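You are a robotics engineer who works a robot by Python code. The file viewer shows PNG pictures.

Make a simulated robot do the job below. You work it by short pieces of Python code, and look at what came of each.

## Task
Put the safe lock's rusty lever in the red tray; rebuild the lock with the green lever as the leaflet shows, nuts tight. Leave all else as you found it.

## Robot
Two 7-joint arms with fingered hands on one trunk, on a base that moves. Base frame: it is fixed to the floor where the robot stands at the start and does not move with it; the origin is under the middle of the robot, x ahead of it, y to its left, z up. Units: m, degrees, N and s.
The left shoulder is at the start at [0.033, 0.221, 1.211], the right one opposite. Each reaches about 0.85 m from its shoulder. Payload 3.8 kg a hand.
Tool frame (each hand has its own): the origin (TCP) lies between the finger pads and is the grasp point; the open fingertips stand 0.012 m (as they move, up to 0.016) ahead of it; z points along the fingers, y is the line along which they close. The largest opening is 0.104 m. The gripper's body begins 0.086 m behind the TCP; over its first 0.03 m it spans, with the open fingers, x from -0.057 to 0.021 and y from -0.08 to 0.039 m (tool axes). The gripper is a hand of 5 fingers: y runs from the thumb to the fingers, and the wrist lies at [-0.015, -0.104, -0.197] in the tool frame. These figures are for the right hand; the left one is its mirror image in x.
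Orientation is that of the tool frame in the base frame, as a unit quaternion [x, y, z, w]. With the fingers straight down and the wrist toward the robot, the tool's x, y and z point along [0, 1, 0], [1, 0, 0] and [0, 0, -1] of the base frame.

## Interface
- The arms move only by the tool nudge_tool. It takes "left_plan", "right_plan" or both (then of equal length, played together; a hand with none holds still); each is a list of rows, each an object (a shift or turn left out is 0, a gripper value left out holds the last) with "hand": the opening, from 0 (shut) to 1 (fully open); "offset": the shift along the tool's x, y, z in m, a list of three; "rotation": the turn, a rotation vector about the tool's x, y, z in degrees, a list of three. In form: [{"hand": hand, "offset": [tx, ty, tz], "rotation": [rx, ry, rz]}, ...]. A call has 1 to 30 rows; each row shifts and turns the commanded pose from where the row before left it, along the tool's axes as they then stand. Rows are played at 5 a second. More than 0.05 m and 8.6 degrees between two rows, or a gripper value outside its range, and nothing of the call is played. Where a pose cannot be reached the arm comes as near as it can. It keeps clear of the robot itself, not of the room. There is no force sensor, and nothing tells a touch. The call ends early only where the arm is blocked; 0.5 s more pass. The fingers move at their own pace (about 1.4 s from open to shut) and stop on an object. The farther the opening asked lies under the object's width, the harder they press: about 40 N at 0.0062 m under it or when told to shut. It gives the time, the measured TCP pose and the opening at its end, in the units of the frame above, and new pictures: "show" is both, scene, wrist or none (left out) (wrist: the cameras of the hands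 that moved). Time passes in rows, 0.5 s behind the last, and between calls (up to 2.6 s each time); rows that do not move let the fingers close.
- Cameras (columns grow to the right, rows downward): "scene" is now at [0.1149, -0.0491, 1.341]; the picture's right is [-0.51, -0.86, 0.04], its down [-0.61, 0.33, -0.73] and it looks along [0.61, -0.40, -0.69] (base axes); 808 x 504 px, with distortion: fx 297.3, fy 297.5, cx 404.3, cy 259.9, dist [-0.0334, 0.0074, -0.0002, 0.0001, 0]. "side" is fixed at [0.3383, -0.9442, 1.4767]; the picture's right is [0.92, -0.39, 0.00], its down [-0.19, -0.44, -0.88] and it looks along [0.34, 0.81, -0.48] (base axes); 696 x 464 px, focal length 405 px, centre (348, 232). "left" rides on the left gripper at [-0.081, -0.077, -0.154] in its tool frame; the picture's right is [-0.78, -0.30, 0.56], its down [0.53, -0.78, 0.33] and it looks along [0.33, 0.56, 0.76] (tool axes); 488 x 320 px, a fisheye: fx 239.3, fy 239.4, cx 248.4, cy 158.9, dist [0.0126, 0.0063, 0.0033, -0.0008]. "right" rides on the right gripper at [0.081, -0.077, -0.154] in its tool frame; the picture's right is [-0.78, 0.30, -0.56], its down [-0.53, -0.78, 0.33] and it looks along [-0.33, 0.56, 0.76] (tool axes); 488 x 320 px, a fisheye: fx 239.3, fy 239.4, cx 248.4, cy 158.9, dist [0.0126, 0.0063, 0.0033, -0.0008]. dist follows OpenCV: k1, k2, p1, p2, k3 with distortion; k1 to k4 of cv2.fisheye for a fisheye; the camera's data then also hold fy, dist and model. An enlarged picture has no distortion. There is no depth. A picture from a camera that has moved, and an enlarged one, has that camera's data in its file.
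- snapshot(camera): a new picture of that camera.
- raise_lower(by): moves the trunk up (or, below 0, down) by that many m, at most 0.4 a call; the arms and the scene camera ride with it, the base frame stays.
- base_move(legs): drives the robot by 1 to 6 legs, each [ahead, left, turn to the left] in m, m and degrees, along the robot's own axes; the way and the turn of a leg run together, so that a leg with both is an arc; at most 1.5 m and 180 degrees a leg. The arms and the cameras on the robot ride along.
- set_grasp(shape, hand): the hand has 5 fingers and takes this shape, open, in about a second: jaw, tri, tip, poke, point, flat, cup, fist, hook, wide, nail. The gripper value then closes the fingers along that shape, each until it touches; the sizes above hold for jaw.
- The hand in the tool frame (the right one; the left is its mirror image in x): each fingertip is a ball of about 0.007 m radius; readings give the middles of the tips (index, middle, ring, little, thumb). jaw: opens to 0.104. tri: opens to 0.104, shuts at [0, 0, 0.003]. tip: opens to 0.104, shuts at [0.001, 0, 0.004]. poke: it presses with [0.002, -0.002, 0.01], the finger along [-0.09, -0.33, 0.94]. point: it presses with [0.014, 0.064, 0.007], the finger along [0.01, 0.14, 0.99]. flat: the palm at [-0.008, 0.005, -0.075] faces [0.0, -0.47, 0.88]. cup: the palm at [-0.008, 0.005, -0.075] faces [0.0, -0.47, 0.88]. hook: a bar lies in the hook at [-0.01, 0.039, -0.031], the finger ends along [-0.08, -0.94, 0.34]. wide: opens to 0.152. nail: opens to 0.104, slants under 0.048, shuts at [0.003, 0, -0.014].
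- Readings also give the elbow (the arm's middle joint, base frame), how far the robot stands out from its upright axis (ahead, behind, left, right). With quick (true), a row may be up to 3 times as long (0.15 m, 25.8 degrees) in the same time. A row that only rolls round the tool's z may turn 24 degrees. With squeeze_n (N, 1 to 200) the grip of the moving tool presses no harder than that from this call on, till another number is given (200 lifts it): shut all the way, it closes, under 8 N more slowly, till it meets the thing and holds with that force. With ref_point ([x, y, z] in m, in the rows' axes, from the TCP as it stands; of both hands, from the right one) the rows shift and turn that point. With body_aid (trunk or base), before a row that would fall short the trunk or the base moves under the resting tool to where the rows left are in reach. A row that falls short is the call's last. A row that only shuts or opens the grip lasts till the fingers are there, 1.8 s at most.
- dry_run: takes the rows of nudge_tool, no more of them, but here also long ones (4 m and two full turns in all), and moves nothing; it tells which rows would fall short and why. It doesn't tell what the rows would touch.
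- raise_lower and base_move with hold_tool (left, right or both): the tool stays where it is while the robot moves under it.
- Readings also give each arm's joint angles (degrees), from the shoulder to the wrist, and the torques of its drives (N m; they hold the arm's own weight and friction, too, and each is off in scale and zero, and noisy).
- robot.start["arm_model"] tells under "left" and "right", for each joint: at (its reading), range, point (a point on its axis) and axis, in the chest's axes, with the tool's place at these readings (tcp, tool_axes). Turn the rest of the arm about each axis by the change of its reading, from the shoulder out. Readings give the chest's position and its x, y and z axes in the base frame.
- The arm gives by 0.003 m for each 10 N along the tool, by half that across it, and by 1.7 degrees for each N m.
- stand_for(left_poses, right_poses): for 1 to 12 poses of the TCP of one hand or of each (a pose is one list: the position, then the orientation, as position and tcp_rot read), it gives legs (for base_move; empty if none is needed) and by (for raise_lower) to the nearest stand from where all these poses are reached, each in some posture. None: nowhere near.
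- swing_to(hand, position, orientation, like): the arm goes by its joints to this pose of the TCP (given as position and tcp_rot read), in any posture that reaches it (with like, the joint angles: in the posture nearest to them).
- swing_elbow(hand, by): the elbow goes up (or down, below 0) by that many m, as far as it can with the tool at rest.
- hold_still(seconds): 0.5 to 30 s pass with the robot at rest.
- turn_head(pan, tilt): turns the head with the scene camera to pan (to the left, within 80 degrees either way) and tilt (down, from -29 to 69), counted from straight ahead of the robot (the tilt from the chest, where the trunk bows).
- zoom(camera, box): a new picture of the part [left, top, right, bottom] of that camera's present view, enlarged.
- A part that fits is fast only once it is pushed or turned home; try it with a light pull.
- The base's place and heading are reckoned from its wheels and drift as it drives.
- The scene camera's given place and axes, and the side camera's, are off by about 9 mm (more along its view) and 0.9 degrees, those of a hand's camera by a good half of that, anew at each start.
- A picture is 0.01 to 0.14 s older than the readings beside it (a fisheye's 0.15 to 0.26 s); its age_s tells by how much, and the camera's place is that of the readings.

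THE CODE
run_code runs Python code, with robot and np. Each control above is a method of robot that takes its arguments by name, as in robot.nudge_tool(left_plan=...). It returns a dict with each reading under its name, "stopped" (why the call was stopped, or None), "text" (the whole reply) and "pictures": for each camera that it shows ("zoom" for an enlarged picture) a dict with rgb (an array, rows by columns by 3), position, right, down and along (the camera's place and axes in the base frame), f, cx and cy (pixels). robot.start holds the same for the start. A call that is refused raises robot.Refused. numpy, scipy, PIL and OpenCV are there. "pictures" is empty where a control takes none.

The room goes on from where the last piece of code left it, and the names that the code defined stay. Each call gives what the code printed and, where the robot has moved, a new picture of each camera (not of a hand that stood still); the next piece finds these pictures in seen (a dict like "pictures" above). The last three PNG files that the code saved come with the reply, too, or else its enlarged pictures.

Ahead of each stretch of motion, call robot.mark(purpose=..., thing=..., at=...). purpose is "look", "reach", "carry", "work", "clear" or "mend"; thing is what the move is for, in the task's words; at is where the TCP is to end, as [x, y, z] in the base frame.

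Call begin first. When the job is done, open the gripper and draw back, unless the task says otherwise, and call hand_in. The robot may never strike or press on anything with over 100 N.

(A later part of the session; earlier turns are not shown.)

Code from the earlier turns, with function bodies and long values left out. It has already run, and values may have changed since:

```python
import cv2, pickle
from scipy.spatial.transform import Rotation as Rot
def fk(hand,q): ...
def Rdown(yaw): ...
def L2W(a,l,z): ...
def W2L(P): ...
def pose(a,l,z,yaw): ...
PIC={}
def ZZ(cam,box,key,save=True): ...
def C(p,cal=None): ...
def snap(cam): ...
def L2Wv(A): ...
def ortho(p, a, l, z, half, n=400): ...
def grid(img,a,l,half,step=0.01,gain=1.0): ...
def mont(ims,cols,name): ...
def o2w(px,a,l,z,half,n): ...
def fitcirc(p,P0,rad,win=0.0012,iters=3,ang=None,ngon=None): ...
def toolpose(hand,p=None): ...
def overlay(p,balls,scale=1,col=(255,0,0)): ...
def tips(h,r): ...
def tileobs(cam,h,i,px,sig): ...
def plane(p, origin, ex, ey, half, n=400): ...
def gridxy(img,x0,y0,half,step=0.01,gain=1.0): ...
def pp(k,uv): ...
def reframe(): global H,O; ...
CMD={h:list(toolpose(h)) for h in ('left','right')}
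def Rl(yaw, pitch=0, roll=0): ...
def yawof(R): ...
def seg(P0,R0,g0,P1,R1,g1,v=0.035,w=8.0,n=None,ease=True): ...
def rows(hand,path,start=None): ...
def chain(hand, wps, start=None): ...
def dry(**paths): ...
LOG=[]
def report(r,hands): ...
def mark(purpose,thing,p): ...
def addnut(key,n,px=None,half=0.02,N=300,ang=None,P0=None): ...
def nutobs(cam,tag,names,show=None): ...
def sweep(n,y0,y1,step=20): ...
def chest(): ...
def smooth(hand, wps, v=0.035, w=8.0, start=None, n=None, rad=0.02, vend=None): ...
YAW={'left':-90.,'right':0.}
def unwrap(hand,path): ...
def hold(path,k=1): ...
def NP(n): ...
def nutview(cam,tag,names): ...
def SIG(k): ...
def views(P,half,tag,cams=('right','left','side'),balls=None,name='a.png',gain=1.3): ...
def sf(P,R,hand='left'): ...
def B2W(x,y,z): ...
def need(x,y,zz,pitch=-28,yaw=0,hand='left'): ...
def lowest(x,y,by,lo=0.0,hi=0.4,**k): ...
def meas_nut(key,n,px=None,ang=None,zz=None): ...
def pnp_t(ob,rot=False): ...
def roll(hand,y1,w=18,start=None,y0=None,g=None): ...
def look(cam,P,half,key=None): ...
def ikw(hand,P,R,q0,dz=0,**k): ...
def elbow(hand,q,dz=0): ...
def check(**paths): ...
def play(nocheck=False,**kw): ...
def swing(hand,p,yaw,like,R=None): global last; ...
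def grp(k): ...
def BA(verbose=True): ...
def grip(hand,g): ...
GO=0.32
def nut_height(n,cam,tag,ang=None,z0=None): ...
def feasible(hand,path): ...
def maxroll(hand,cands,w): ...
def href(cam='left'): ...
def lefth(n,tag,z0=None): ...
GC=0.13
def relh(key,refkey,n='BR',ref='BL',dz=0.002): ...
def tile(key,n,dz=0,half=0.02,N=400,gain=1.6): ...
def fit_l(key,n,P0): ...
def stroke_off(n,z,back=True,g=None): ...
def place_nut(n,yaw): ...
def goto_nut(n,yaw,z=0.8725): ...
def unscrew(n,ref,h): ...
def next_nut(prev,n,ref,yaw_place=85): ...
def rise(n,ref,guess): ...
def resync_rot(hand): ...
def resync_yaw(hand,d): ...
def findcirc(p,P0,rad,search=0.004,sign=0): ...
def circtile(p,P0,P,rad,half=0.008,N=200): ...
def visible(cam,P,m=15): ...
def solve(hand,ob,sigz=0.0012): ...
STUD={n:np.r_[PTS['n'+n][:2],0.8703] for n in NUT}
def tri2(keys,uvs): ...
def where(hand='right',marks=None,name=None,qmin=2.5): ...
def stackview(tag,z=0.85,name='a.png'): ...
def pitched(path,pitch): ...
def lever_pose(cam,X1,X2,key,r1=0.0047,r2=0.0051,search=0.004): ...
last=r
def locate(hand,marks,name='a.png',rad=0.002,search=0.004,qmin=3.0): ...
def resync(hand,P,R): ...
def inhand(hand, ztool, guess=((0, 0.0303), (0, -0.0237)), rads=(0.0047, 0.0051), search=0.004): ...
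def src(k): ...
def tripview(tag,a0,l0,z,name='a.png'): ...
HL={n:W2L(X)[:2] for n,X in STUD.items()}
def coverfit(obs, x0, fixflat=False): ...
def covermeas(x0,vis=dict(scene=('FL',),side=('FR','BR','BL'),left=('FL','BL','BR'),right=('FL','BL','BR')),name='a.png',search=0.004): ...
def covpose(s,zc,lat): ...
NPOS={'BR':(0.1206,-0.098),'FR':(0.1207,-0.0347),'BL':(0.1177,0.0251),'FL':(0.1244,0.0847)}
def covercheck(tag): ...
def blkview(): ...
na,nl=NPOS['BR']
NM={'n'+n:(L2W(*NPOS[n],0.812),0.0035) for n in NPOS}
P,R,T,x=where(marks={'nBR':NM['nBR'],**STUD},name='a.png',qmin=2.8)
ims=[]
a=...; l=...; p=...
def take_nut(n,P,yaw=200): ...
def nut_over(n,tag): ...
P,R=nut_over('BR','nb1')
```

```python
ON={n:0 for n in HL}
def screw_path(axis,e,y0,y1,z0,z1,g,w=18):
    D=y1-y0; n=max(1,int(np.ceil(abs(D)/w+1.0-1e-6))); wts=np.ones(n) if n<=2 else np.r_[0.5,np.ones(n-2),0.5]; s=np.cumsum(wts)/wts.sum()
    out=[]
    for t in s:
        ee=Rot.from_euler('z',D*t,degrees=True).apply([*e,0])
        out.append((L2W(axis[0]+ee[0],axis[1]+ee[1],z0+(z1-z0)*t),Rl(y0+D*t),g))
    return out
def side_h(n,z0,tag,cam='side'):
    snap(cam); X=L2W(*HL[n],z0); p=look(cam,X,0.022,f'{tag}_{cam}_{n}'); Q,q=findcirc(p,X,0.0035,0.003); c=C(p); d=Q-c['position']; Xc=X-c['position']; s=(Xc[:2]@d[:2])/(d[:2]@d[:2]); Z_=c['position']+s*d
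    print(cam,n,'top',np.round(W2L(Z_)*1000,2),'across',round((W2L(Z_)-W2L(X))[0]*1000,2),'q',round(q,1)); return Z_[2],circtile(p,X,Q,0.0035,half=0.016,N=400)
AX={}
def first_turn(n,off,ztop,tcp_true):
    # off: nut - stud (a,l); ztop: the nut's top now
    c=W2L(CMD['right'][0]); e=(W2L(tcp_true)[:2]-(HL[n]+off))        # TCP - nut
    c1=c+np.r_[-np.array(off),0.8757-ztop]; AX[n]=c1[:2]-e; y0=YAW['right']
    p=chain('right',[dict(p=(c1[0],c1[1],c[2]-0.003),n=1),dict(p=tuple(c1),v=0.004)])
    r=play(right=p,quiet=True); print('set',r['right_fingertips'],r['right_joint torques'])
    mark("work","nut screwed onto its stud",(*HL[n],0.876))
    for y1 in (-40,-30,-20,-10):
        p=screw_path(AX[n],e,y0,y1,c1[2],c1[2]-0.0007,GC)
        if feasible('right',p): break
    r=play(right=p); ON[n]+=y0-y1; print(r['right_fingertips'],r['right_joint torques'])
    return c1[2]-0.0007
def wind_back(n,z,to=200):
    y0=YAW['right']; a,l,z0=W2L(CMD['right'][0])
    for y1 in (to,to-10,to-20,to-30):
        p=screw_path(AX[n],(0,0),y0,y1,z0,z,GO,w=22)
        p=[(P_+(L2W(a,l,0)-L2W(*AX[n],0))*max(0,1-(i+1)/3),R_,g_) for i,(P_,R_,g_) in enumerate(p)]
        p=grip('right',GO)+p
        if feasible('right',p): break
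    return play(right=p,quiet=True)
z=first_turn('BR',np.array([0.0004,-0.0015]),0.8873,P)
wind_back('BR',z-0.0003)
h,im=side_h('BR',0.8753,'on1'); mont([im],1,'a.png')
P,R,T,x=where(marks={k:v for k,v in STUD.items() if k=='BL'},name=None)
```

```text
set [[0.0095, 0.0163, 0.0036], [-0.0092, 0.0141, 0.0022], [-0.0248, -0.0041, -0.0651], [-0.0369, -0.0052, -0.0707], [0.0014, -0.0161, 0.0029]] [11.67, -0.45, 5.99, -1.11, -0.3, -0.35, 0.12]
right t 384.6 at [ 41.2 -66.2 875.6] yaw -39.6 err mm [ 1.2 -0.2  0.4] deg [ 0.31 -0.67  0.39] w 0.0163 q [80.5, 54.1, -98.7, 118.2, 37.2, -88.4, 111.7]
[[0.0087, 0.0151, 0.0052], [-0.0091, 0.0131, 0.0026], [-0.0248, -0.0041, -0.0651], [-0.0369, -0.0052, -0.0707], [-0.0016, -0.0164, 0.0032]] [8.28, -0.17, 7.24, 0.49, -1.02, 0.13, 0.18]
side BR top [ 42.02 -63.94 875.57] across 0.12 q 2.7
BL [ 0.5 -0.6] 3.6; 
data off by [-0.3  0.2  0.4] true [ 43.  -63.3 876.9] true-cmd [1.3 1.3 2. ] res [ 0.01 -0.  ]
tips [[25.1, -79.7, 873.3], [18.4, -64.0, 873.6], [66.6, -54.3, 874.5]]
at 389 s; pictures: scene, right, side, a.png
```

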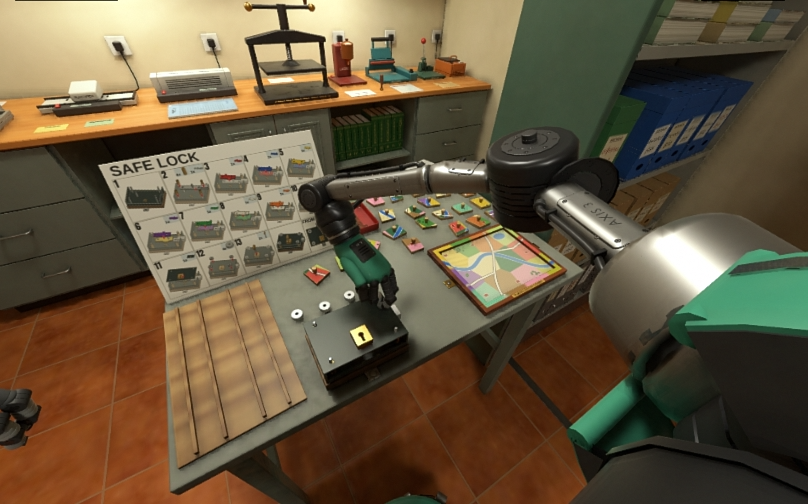

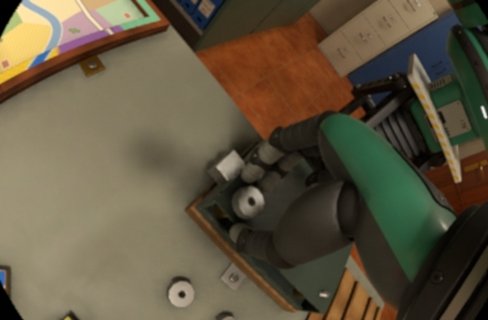

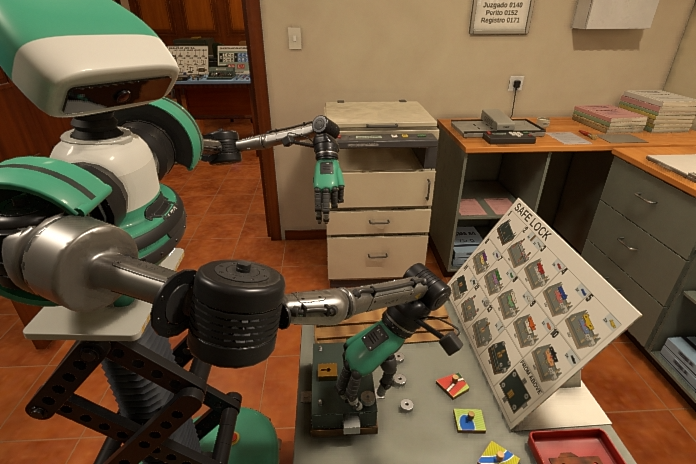

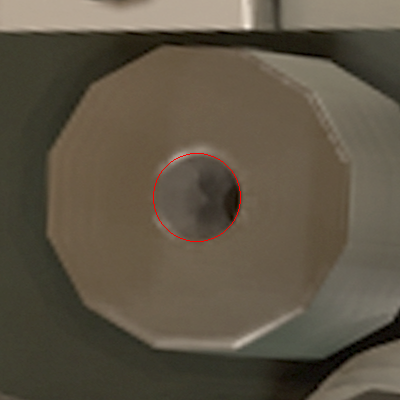

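```python
def side_h(n,z0,tag,cam='side'):
    snap(cam); X=L2W(*HL[n],z0); p=look(cam,X,0.022,f'{tag}_{cam}_{n}'); Q,q=findcirc(p,X,0.0035,0.003); c=C(p)
    def hz(Q):
        d=Q-c['position']; Xc=X-c['position']; s=(Xc[:2]@d[:2])/(d[:2]@d[:2]); return c['position']+s*d
    Q2,rr,e=fitcirc(p,Q,0.0119,win=0.0009)
    print(cam,n,'top by hole',round(hz(Q)[2]*1000,2),'by rim',round(hz(Q2)[2]*1000,2),'r',round(rr*1000,2),round(e,2),'across',round((W2L(hz(Q2))-W2L(X))[0]*1000,2),'q',round(q,1)); return hz(Q2)[2],circtile(p,X,Q2,0.0119,half=0.016,N=400)
def stroke_on(n,z0,z1,y1=-40,sq=10,g=None,w=18):
    g=GC if g is None else g; y0=YAW['right']
    for yy in (y1,y1+10,y1+20,y1+30):
        P0_=L2W(*AX[n],z0); p=[(P0_,CMD['right'][1],g)]+screw_path(AX[n],(0,0),y0,yy,z0,z1,g,w=w)
        if np.linalg.norm(P0_-CMD['right'][0])>1e-4: p=[(P0_,CMD['right'][1],GO)]+p
        if feasible('right',p): break
    r=play(right=p,quiet=True,squeeze_n=sq); ON[n]+=y0-yy
    print(n,'turned',round(ON[n]),'w',r['right_gripper_width'],r['right_fingertips'][:2],r['right_fingertips'][4],r['right_joint torques'],'yaw',round(yawof(Rot.from_quat(r['right_tcp_rot']).as_matrix())-yy,2)); return r
AX['BR']=AX['BR']+np.array([-0.001,-0.0003]); ims=[]
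for k,(z0,z1) in enumerate(((0.8745,0.874),(0.874,0.8733),(0.8733,0.8727))):
    stroke_on('BR',z0,z1); wind_back('BR',z1)
    h,im=side_h('BR',0.8747-0.00067*k,f'on{k+2}'); ims.append(im)
mont(ims,3,'a.png')
```

```text
BR turned 480 w 0.0183 [[0.0088, 0.0159, 0.0029], [-0.0094, 0.0151, 0.0031]] [0.0007, -0.0161, 0.003] [9.0, 0.51, 7.13, 0.34, -1.29, -0.22, 0.17] yaw 0.27
side BR top by hole 874.9 by rim 874.9 r 12.15 0.12 across 0.14 q 2.6
BR turned 720 w 0.0174 [[0.0089, 0.0143, 0.004], [-0.0096, 0.0155, 0.0026]] [-0.0006, -0.0157, 0.0036] [8.87, 0.81, 7.63, 0.86, -1.14, 0.11, 0.22] yaw 0.74
side BR top by hole 874.3 by rim 874.26 r 12.16 0.12 across 0.15 q 2.5
BR turned 960 w 0.0185 [[0.0087, 0.0139, 0.0039], [-0.0081, 0.0155, 0.0042]] [0.0006, -0.0159, 0.0022] [8.89, 0.03, 7.65, 1.12, -1.07, 0.0, 0.18] yaw 0.38
side BR top by hole 873.57 by rim 873.72 r 12.1 0.15 across 0.07 q 2.4
at 415 s; pictures: scene, side, a.png
```

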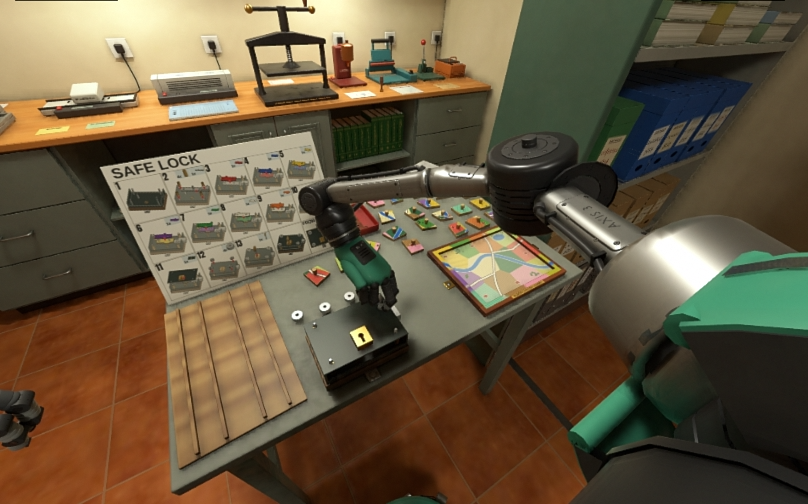

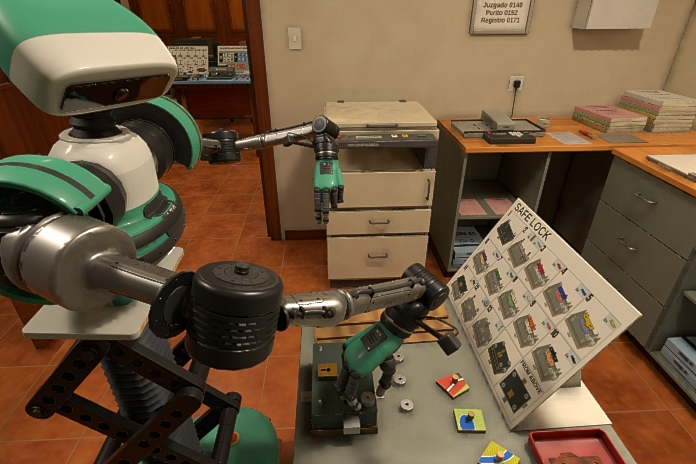

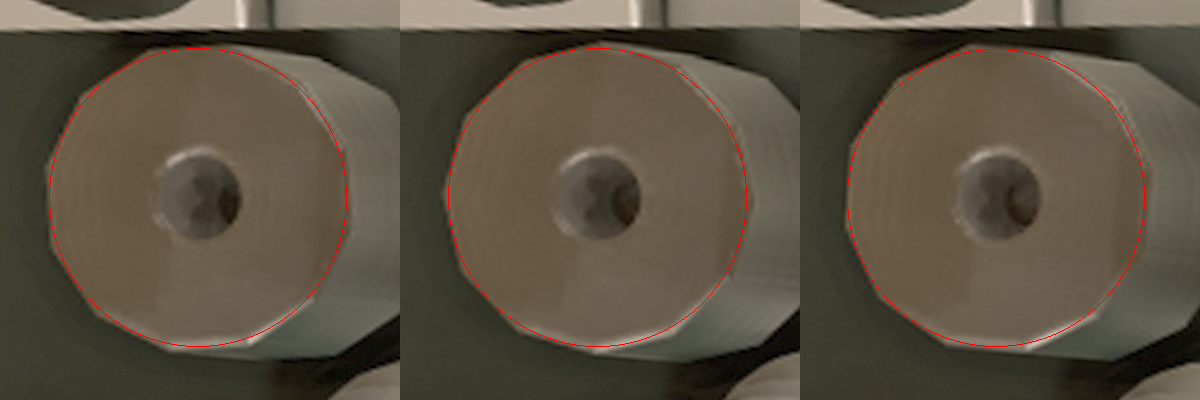

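```python
def rim(p,n,z0):
    X=L2W(*HL[n],z0); c=C(p); Q,q=findcirc(p,X,0.0035,0.003)
    def hz(Q):
        d=Q-c['position']; Xc=X-c['position']; s=(Xc[:2]@d[:2])/(d[:2]@d[:2]); return c['position']+s*d
    Q2,rr,e=fitcirc(p,Q,0.0119,win=0.0009)
    return round(hz(Q)[2]*1000,2),round(hz(Q2)[2]*1000,2),round(rr*1000,2),round(e,2),circtile(p,X,Q2,0.0119,half=0.016,N=300)
ims=[]
for k,v in PIC.items():
    if v['cam'] in('side','scene') and k[-2:] in HL and k[-3]=='_' and v.get('t',-1)<36 and not k.startswith('nt'):
        try:
            o=rim(v,k[-2:],0.873); print(k,o[:4]); ims.append(o[4])
        except Exception as e: print(k,e)
while len(ims)%4: ims.append(ims[0]*0)
mont(ims[:16],4,'a.png')
for t in LOG[:60]:
    d=dict(x.split(': ',1) for x in t.split('\n') if ': ' in x)
    if 28<float(d['time'])<60: print(d['time'],d['right_gripper_width'],d['right_joint torques'],d['right_joint angles'])
```

```text
scene1_FL (np.float64(873.13), np.float64(873.03), np.float64(11.62), np.float64(0.11))
scene1_BL (np.float64(873.15), np.float64(872.87), np.float64(11.64), np.float64(0.11))
scene1_BR (np.float64(873.24), np.float64(872.84), np.float64(11.7), np.float64(0.13))
scene1_FR (np.float64(873.07), np.float64(872.71), np.float64(11.69), np.float64(0.11))
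side1_FL (np.float64(872.8), np.float64(873.01), np.float64(12.13), np.float64(0.11))
side1_BL (np.float64(872.75), np.float64(872.93), np.float64(12.1), np.float64(0.11))
side1_BR (np.float64(873.2), np.float64(872.88), np.float64(11.89), np.float64(0.11))
side1_FR (np.float64(873.19), np.float64(872.93), np.float64(11.92), np.float64(0.12))
scene6_FL (np.float64(873.43), np.float64(873.03), np.float64(11.58), np.float64(0.09))
scene6_BL (np.float64(873.3), np.float64(872.98), np.float64(11.6), np.float64(0.08))
scene6_BR (np.float64(870.71), np.float64(871.2), np.float64(11.73), np.float64(0.46))
scene6_FR (np.float64(873.32), np.float64(873.04), np.float64(12.2), np.float64(0.11))
scene10_FR (np.float64(873.07), np.float64(873.0), np.float64(11.79), np.float64(0.16))
scene10_BL (np.float64(873.28), np.float64(872.94), np.float64(11.61), np.float64(0.12))
scene10_BR (np.float64(873.83), np.float64(873.05), np.float64(11.93), np.float64(0.26))
29.4 0.0091 [8.79, 1.48, 4.48, -1.99, -0.63, -0.5, 0.14] [-61.3, 139.2, 36.5, 119.5, 48.0, -63.8, 124.1]
33.1 0.0013 [11.08, 4.68, 8.3, -1.09, 2.64, -0.37, -0.07] [-65.7, 146.5, 29.7, 77.0, -14.8, 65.0, 56.2]
36.1 0.044 [9.25, 5.28, 5.51, -2.02, 0.75, 0.08, 0.13] [-41.7, 133.9, 21.7, 99.6, -14.9, 47.5, 87.0]
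40.4 0.044 [7.0, 2.4, 2.59, 3.25, -0.38, 0.75, 0.1] [21.1, 23.9, -16.0, 126.8, 5.2, -105.9, 40.7]
43.4 0.0111 [5.36, 2.47, 2.7, 3.61, -0.48, 0.8, 0.09] [11.2, 24.5, -18.3, 121.1, 0.4, -91.3, 44.0]
46.4 0.0089 [10.27, 1.01, 4.92, 1.57, 1.04, -0.98, 0.17] [65.7, 33.8, -64.5, 65.4, 93.9, -112.0, -128.0]
50.1 0.0341 [7.04, 4.7, 5.61, 2.32, -0.75, 0.27, 0.11] [33.5, 52.5, -48.0, 121.1, 20.8, -85.1, 73.1]
54.6 0.0079 [9.47, 0.68, 4.3, -0.18, 0.09, -0.35, 0.08] [83.8, 30.1, -96.6, 68.5, 98.2, -110.3, -159.7]
58.6 0.034 [7.65, 2.15, 5.32, 1.53, -0.48, -0.17, 0.08] [58.4, 52.1, -74.7, 116.9, 28.4, -95.6, 101.9]
at 415 s; pictures: a.png
```

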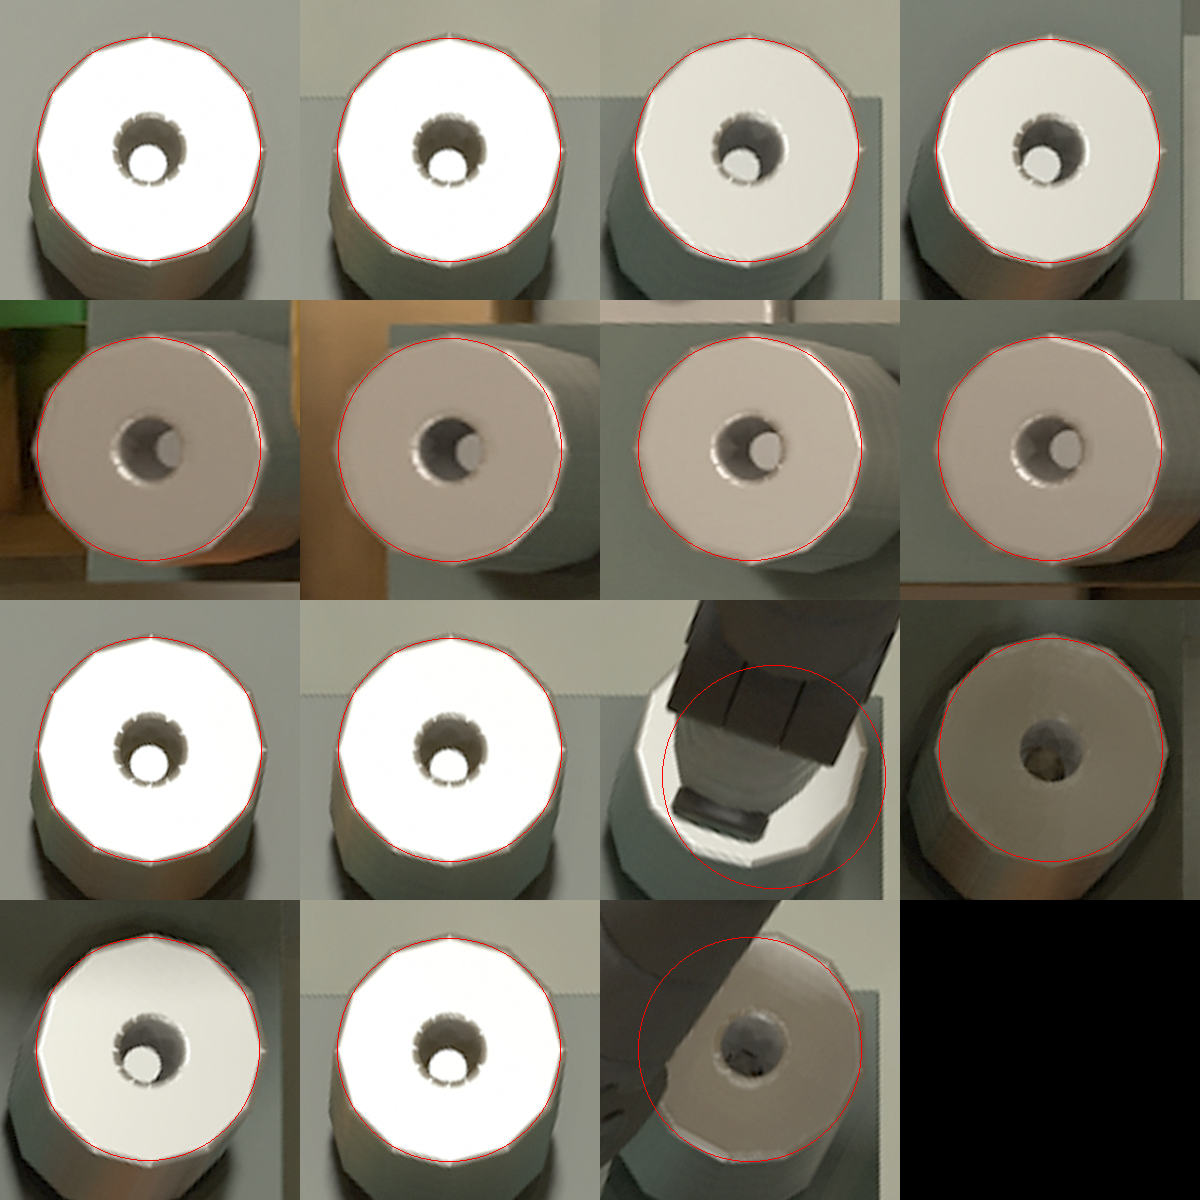

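```python
for y1 in (-50,-60,-70,-80,-90,-100):
    p=screw_path(AX['BR'],(0,0),200,y1,0.8727,0.8725,GC)
    t=robot.dry_run(right_plan=rows('right',p))['text']; print(y1,t[:400].replace('\n',' | '))
print([ (j['range']) for j in robot.start['arm_model']['right']['joints']] if 'joints' in robot.start['arm_model']['right'] else robot.start['arm_model']['right'])
print(last['text'])
```

```text
-50 every row is in reach | right fingertips at the last pose, as now bent (base frame): [[0.57, -0.535, 0.871], [0.555, -0.54, 0.871], [0.528, -0.518, 0.93], [0.518, -0.521, 0.937], [0.545, -0.492, 0.872]]
-60 every row is in reach | right fingertips at the last pose, as now bent (base frame): [[0.566, -0.537, 0.871], [0.55, -0.539, 0.871], [0.528, -0.513, 0.93], [0.517, -0.514, 0.937], [0.549, -0.491, 0.872]]
-70 every row is in reach | right fingertips at the last pose, as now bent (base frame): [[0.562, -0.539, 0.871], [0.546, -0.538, 0.871], [0.529, -0.509, 0.93], [0.518, -0.508, 0.937], [0.554, -0.49, 0.872]]
-80 every row is in reach | right fingertips at the last pose, as now bent (base frame): [[0.558, -0.54, 0.871], [0.542, -0.537, 0.871], [0.531, -0.504, 0.93], [0.52, -0.502, 0.937], [0.558, -0.491, 0.872]]
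-90 every row is in reach | right fingertips at the last pose, as now bent (base frame): [[0.554, -0.541, 0.871], [0.539, -0.534, 0.871], [0.533, -0.5, 0.93], [0.523, -0.496, 0.937], [0.562, -0.492, 0.872]]
-100 every row is in reach | right fingertips at the last pose, as now bent (base frame): [[0.549, -0.54, 0.871], [0.536, -0.531, 0.871], [0.536, -0.497, 0.93], [0.527, -0.491, 0.937], [0.566, -0.493, 0.872]]
{'at': [27.22, 143.11, -63.46, 143.35, 42.14, -3.32, 68.88], 'range': [[-66.0, 170.0], [-23.0, 147.0], [-147.0, 147.0], [2.0, 144.0], [-164.0, 164.0], [-115.0, 115.0], [-172.0, 172.0]], 'point': [[0.0398, -0.152, 0.0003], [0.0398, -0.221, 0.0003], [0.0077, -0.2736, 0.0626], [-0.048, -0.4174, 0.1999], [0.0319, -0.4393, 0.129], [0.1829, -0.4271, -0.0346], [0.2194, -0.4271, -0.0758]], 'axis': [[0.0, -1.0, 0.0001], [-0.8892, 0.0, -0.4575], [-0.3659, -0.6002, 0.7112], [0.6727, 0.3575, 0.6478], [0.6774, 0.0545, -0.7336], [0.6984, -0.3605, 0.6182], [0.6629, 0.0004, -0.7487]], 'slides': [False, False, False, False, False, False, False], 'tcp': [0.3026, -0.412, -0.223], 'tool_axes': [[-0.0002, 1.0, 0.0004], [0.9969, 0.0001, 0.0788], [0.0788, 0.0004, -0.9969]]}
time: 414.5
left_position: [0.6449, -0.0339, 0.9894]
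left_tcp_rot: [0.986, -0.167, -0.001, -0.002]
left_gripper_width: 0.0516
left_shape: tri
left_fingertips: [[-0.0087, 0.0327, 0.0041], [0.0084, 0.0329, 0.004], [0.0251, -0.007, -0.0554], [0.0356, -0.008, -0.0613], [0.0, -0.0334, 0.0029]]
left_joint angles: [26.7, 65.5, -14.5, 109.6, 104.3, -88.8, -60.6]
left_joint torques: [8.07, 7.39, 10.9, 2.96, 1.03, 0.23, 0.06]
left_elbow: [0.4441, 0.2586, 1.1051]
right_position: [0.5532, -0.5143, 0.8752]
right_tcp_rot: [0.713, -0.701, -0.001, -0.001]
right_gripper_width: 0.0339
right_shape: tri
right_fingertips: [[0.0081, 0.0233, 0.0042], [-0.0088, 0.023, 0.0038], [-0.0243, -0.0074, -0.0555], [-0.0362, -0.0083, -0.0613], [-0.0005, -0.0247, 0.0029]]
right_joint angles: [89.5, 28.8, -107.0, 68.1, 105.4, -105.4, -161.2]
right_joint torques: [12.12, -0.06, 5.78, -0.66, 0.3, -0.85, 0.12]
right_elbow: [0.3582, -0.5769, 1.1842]
right joints allow a turn about the tool's z of: [150.0, -10.0]
trunk travel left (down, up): [-0.285, 0.171]
robot x, y, heading: [0.184, -0.1602, -19.4]
stands out: [0.621, 0.373, 0.559, 0.413]
chest position: [0.1763, -0.159, 1.215]
chest axes: [[0.9413, -0.3288, -0.0768], [0.3298, 0.9441, 0.0002], [0.0725, -0.0255, 0.997]]
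head pan, tilt: [-31.0, 39.6]
at 415 s; pictures: scene, side
```

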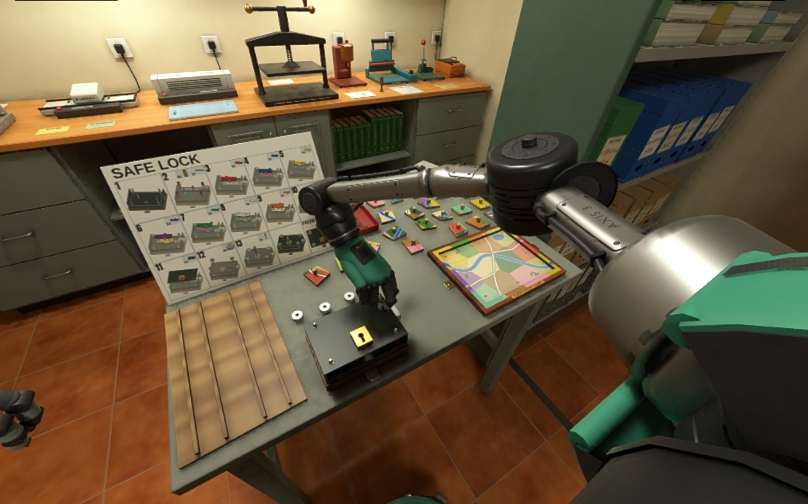

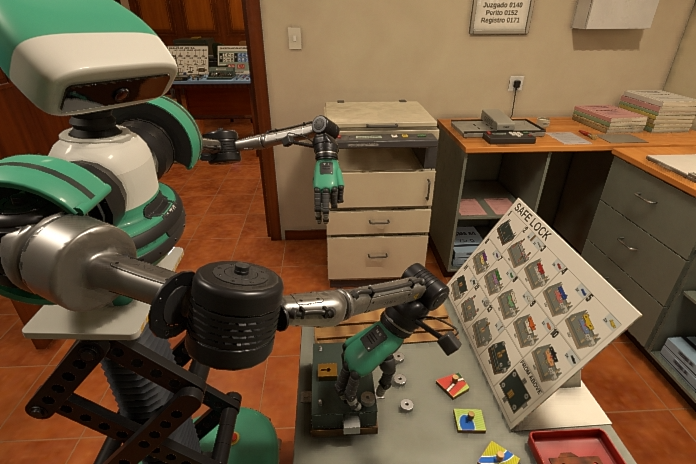

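```python
def phase(cam,n,z0,search=0.003):
    snap(cam); X=L2W(*HL[n],z0); p=look(cam,X,0.022); Q,q=findcirc(p,X,0.0035,search); a,l,_=W2L(Q); half=0.016; N=640; s=2*half/N
    im0=ortho(p,a,l,z0,half,N); im=cv2.GaussianBlur(np.sqrt(im0.astype(np.float32)+4),(0,0),2.0); gx=cv2.Sobel(im,cv2.CV_32F,1,0); gy=cv2.Sobel(im,cv2.CV_32F,0,1)
    best=(-1,)
    t=np.linspace(-0.9,0.9,9)
    for ph in np.arange(0,30,1.0):
        A=np.radians(ph+15+30*np.arange(12)); nx=-np.sin(A); ny=-np.cos(A)       # a is up, l is left
        for ap in (0.0116,0.0118,0.012):
            acc=np.zeros((25,25),np.float32)
            for k in range(12):
                xs=(N-1)/2+(ap*nx[k]+t*ap*np.tan(np.pi/12)*(-ny[k]))/s; ys=(N-1)/2+(ap*ny[k]+t*ap*np.tan(np.pi/12)*nx[k])/s
                for x_,y_ in zip(xs,ys):
                    acc+=np.sqrt(np.linalg.norm(cv2.getRectSubPix(gx,(25,25),(float(x_),float(y_)))*nx[k]+cv2.getRectSubPix(gy,(25,25),(float(x_),float(y_)))*ny[k],axis=2))
            if acc.max()>best[0]: best=(acc.max(),ph,ap,np.unravel_index(acc.argmax(),acc.shape))
    _,ph,ap,(iy,ix)=best; A=np.radians(ph+30*np.arange(12)); rr=ap/np.cos(np.pi/12)/s
    pts=np.stack([(N-1)/2+ix-12-rr*np.sin(A),(N-1)/2+iy-12-rr*np.cos(A)],1)
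    out=np.clip(255*(im0/255.)**0.65,0,255).astype(np.uint8).copy()
    for q_ in pts: cv2.circle(out,tuple(int(round(v)) for v in q_),3,(255,0,0),-1)
    print(cam,n,'corner phase',ph); return ph,cv2.resize(out,(400,400))
ph0,i0=phase('right','BR',0.8737); ph1,i1=phase('side','BR',0.8737)
r=stroke_on('BR',0.8722,0.8718,y1=-70,sq=18); print(r['right_joint angles'],r['right_elbow'])
play(right=grip('right',GC),quiet=True) if False else None
ph2,i2=phase('right','BR',0.873,0.004)
mont([i0,i1,i2],3,'a.png')
```

```text
right BR corner phase 11.0
side BR corner phase 10.0
BR turned 1230 w 0.0176 [[0.009, 0.0133, 0.0033], [-0.0092, 0.0159, 0.0026]] [-0.0056, -0.0146, 0.0017] [8.68, 2.62, 5.33, -0.22, -0.41, -1.84, 0.12] yaw 0.44
[79.4, 42.9, -95.4, 106.5, 48.5, -105.0, 134.7] [0.2949, -0.6216, 1.1481]
right BR corner phase 12.0
at 419 s; pictures: scene, right, side, a.png
```

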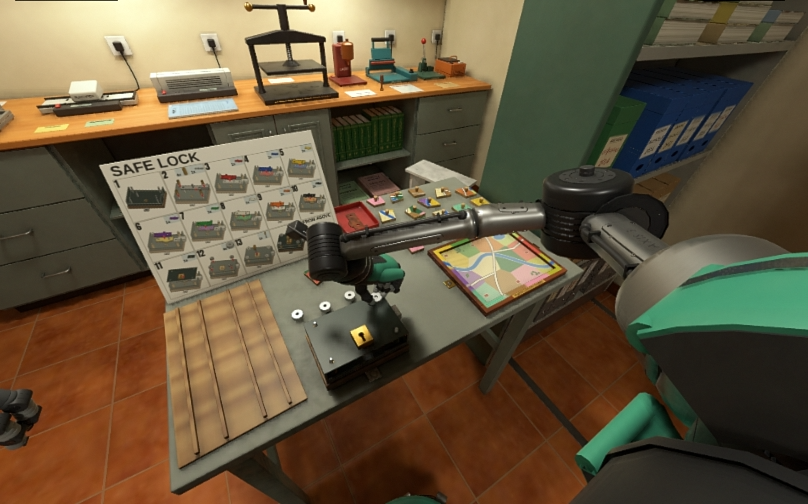

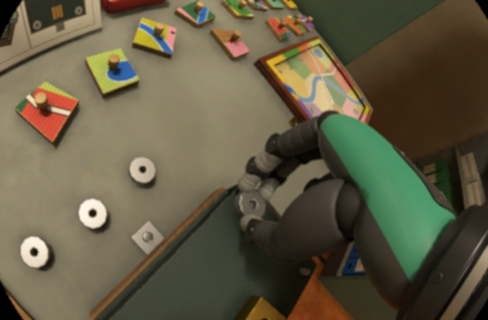

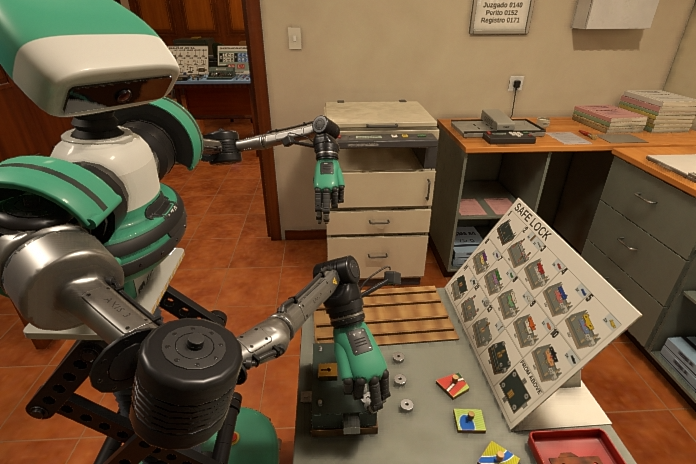

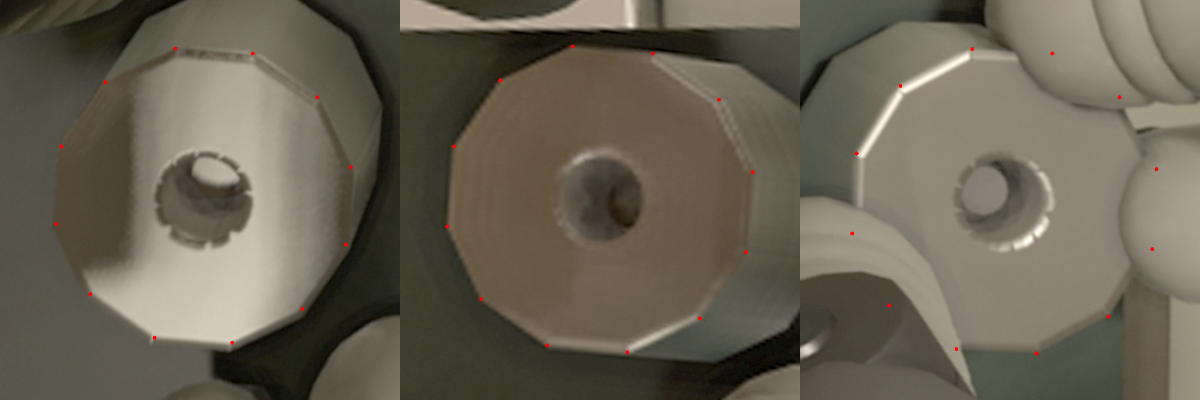

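```python
p=screw_path(AX['BR'],(0,0),-70,-90,0.8718,0.8718,GC,w=8)
r=play(right=hold(p)); ON['BR']+=20; print(r['right_fingertips'],r['right_joint torques'])
ph2,i2=phase('right','BR',0.873,0.004)
P,R,T,x=where(marks={k:v for k,v in STUD.items() if k!='BR'},name=None,qmin=2.0)
mont([i2],1,'a.png')
views(L2W(*HL['BR'],0.872),0.035,'t1',cams=('right','left','scene','side'),gain=1.6,name='c.png')
```

```text
right t 420.5 at [ 43.6 -64.4 874.2] yaw -89.5 err mm [2.9 0.5 2.4] deg [0.11 0.24 0.51] w 0.018 q [76.1, 37.8, -89.8, 97.4, 55.5, -113.2, 148.2]
[[0.0079, 0.0142, 0.0033], [-0.0092, 0.0156, 0.0032], [-0.0258, -0.0035, -0.0654], [-0.038, -0.0049, -0.0712], [-0.0031, -0.0161, 0.002]] [9.16, 1.5, 6.12, 0.15, -0.42, -0.81, 0.29]
right BR corner phase 2.0
FR [-2.1  3.9] 1.2; 
Traceback (most recent call last):
  File "code120", line 5, in <module>
    P,R,T,x=where(marks={k:v for k,v in STUD.items() if k!='BR'},name=None,qmin=2.0)
            ~~~~~^^^^^^^^^^^^^^^^^^^^^^^^^^^^^^^^^^^^^^^^^^^^^^^^^^^^^^^^^^^^^^^^^^^
  File "code66", line 5, in where
    ob=locate(hand,marks or STUD,name=name,qmin=qmin); x=solve(hand,ob); P,R=toolpose(hand)
                                                         ~~~~~^^^^^^^^^
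  File "code61", line 37, in solve
    f=least_squares(res,np.zeros(3),x_scale=0.001,loss='soft_l1'); P,R=toolpose(hand,PIC[ob[0][0]])
  File "code61", line 36, in res
    def res(x): return np.r_[np.concatenate([(proj(C(PIC[k]),X-x)[0]-uv)/PIC[k]['f']*np.linalg.norm(X-PIC[k]['position'])/0.00015 for k,X,uv in ob]),x/0.0012]
                             ~~~~~~~~~~~~~~^^^^^^^^^^^^^^^^^^^^^^^^^^^^^^^^^^^^^^^^^^^^^^^^^^^^^^^^^^^^^^^^^^^^^^^^^^^^^^^^^^^^^^^^^^^^^^^^^^^^^^^^^
ValueError: need at least one array to concatenate
at 420 s; pictures: scene, right, side, 1646_zoom.png, 1648_zoom.png
```

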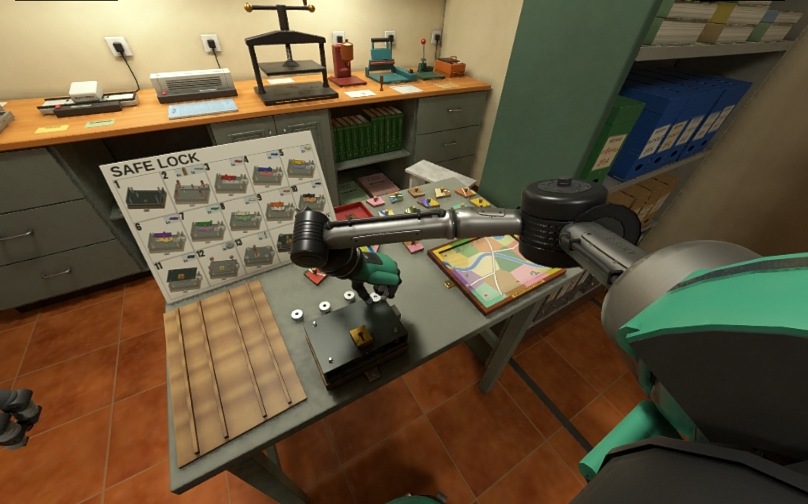

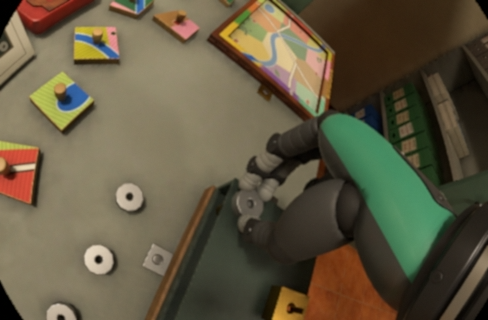

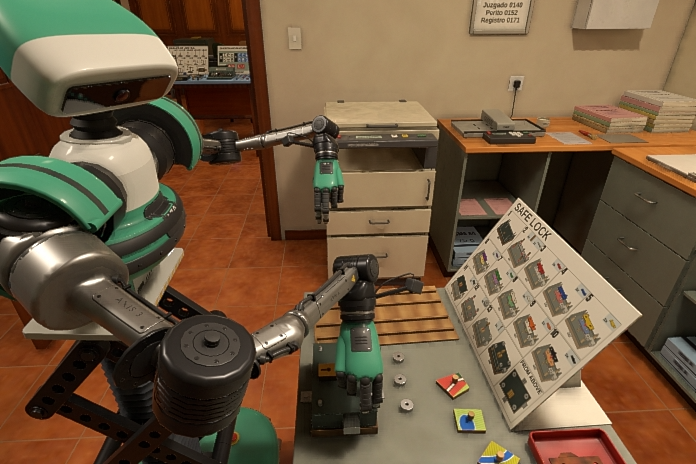

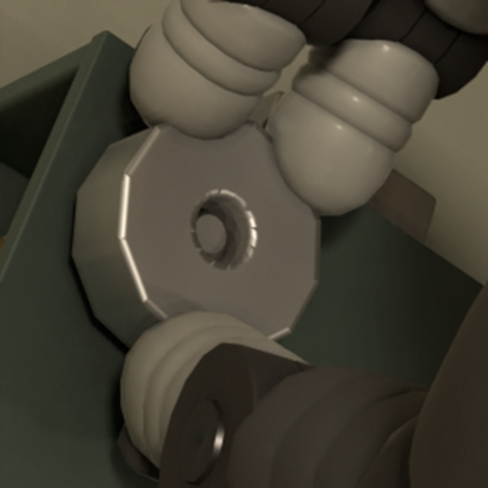

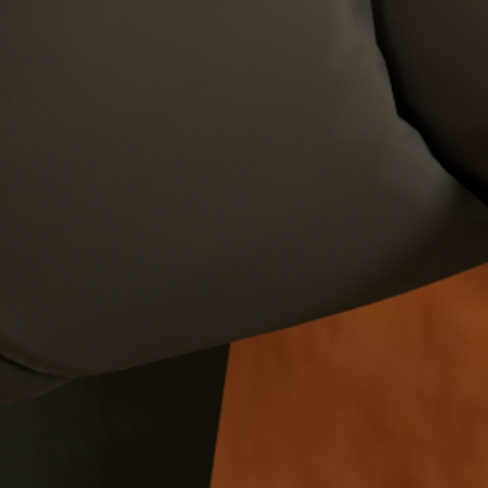

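```python
wind_back('BR',0.8718,to=140)
ph3,i3=phase('right','BR',0.873,0.004)
P,R,T,x=where(marks={k:v for k,v in STUD.items() if k!='BR'},name=None,qmin=3.0)
for cam in ('scene','side'):
    try: h,im=side_h('BR',0.873,'on6',cam)
    except Exception as e: print(e)
mont([i3,im],2,'a.png')
```

```text
right BR corner phase 5.0
FL [ 2.6 -0.8] 2.1; BL [3.3 3.8] 1.6; FR [ 1.6 -3.4] 5.0; 
data off by [-0.8  2.2  1.5] true [ 41.2 -63.  875. ] true-cmd [0.4 1.9 3.2] res [ 0.02 -0.01]
tips [[17.1, -54.4, 871.3], [28.1, -40.4, 871.0], [59.3, -78.6, 870.7]]
scene BR top by hole 874.83 by rim 875.68 r 11.88 0.44 across 1.43 q 2.1
side BR top by hole 873.1 by rim 873.03 r 12.05 0.15 across -0.05 q 2.2
at 425 s; pictures: scene, right, side, a.png
```

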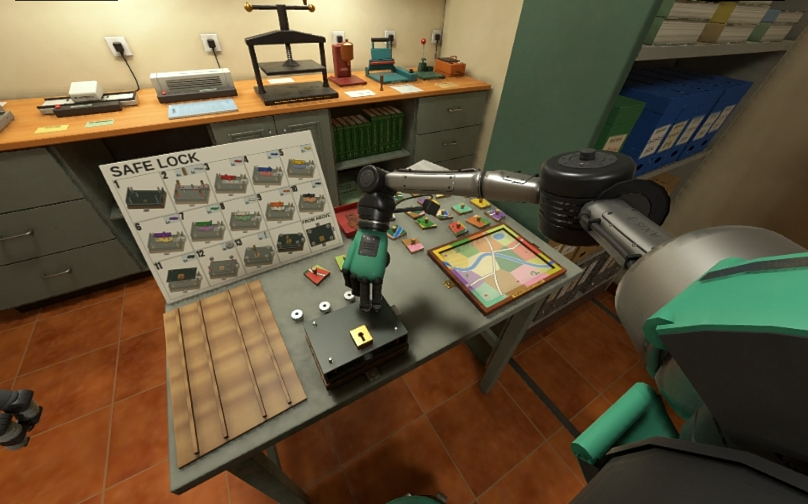

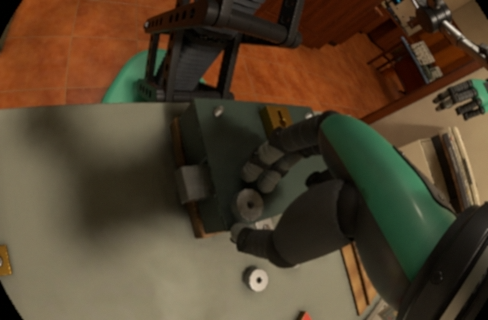

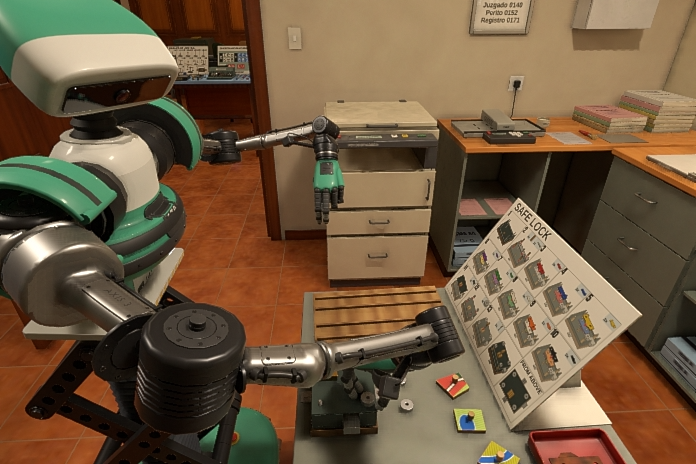

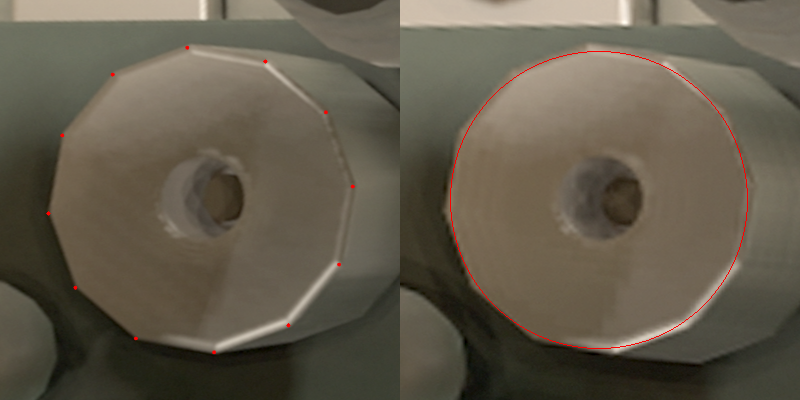

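```python
AX['BR']=AX['BR']+np.array([0.0006,-0.0008])
r=stroke_on('BR',0.8705,0.8705,y1=95,sq=28,g=0.11,w=9)
ph4,i4=phase('right','BR',0.873,0.004)
mont([i3,i4],2,'a.png')
views(L2W(*HL['BR'],0.872),0.035,'t1',cams=('right','left','scene'),gain=1.6,name='c.png')
```

```text
BR turned 1295 w 0.0141 [[0.0104, 0.0124, 0.0025], [-0.0102, 0.0148, 0.0037]] [-0.0058, -0.0146, 0.0019] [11.79, 0.04, 9.66, -0.47, 1.02, 1.98, 0.19] yaw 0.74
right BR corner phase 1.0
at 427 s; pictures: scene, right, side, a.png, c.png
```

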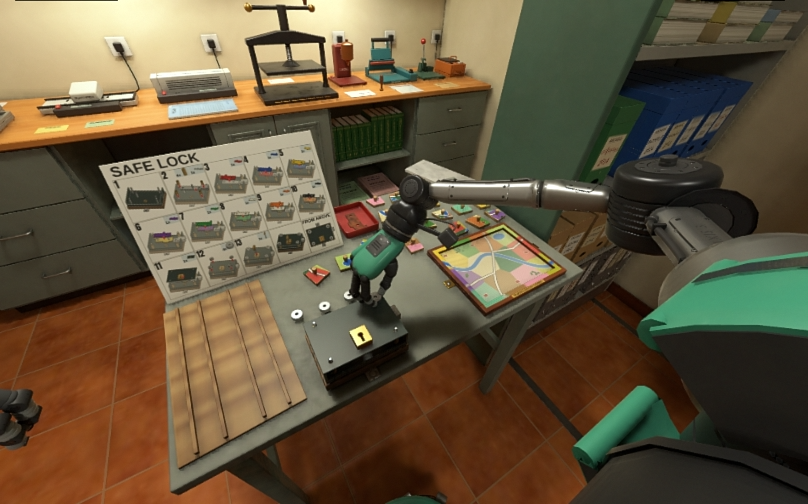

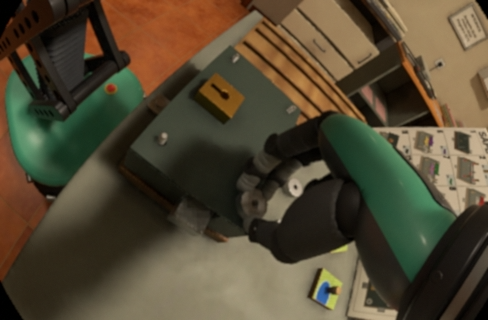

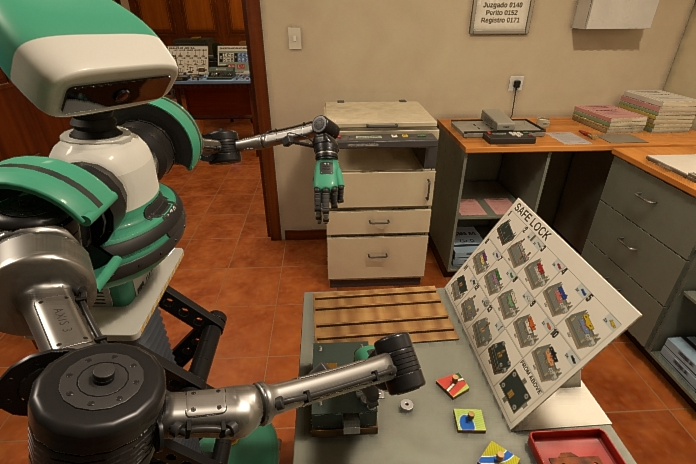

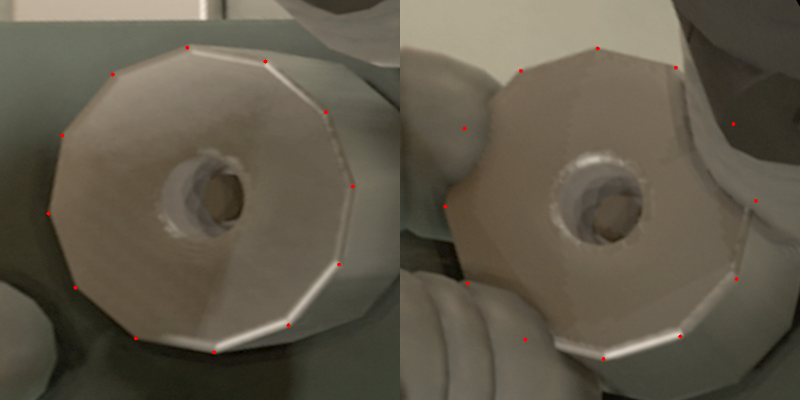

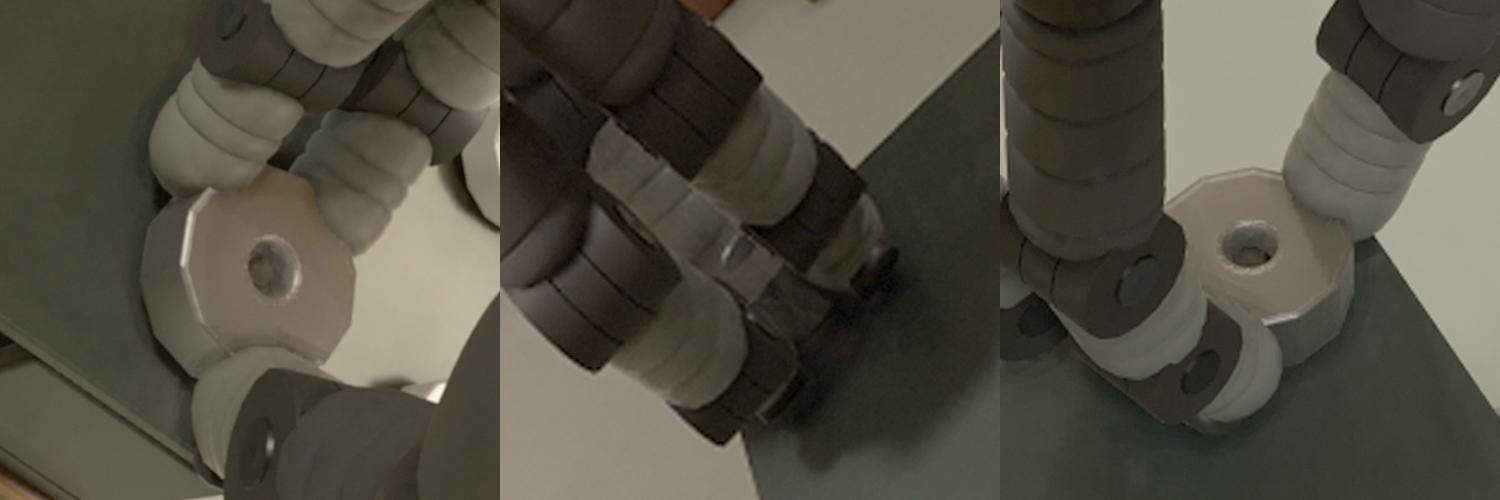

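```python
p=screw_path(AX['BR'],(0,0),95,83,0.8705,0.8705,0.11,w=8)
r=play(right=hold(p)); ON['BR']+=12; print(r['right_fingertips'],r['right_joint torques'])
ph5,i5=phase('right','BR',0.873,0.004); ph6,i6=phase('scene','BR',0.873,0.002)
mont([i4,i5,i6],3,'a.png')
```

```text
right t 428.7 at [ 39.  -65.  872.5] yaw 83.4 err mm [-2.3  0.7  2. ] deg [0.3  0.36 0.44] w 0.0128 q [82.7, 62.2, -98.0, 94.0, 119.0, -52.5, -67.2]
[[0.0085, 0.0086, 0.0024], [-0.0091, 0.0139, 0.004], [-0.0245, -0.0062, -0.0656], [-0.0372, -0.0041, -0.0716], [0.0063, -0.0123, 0.0013]] [10.66, 2.01, 9.75, -1.13, 0.13, 2.36, -0.01]
right BR corner phase 25.0
scene BR corner phase 23.0
at 429 s; pictures: scene, right, side, a.png
```

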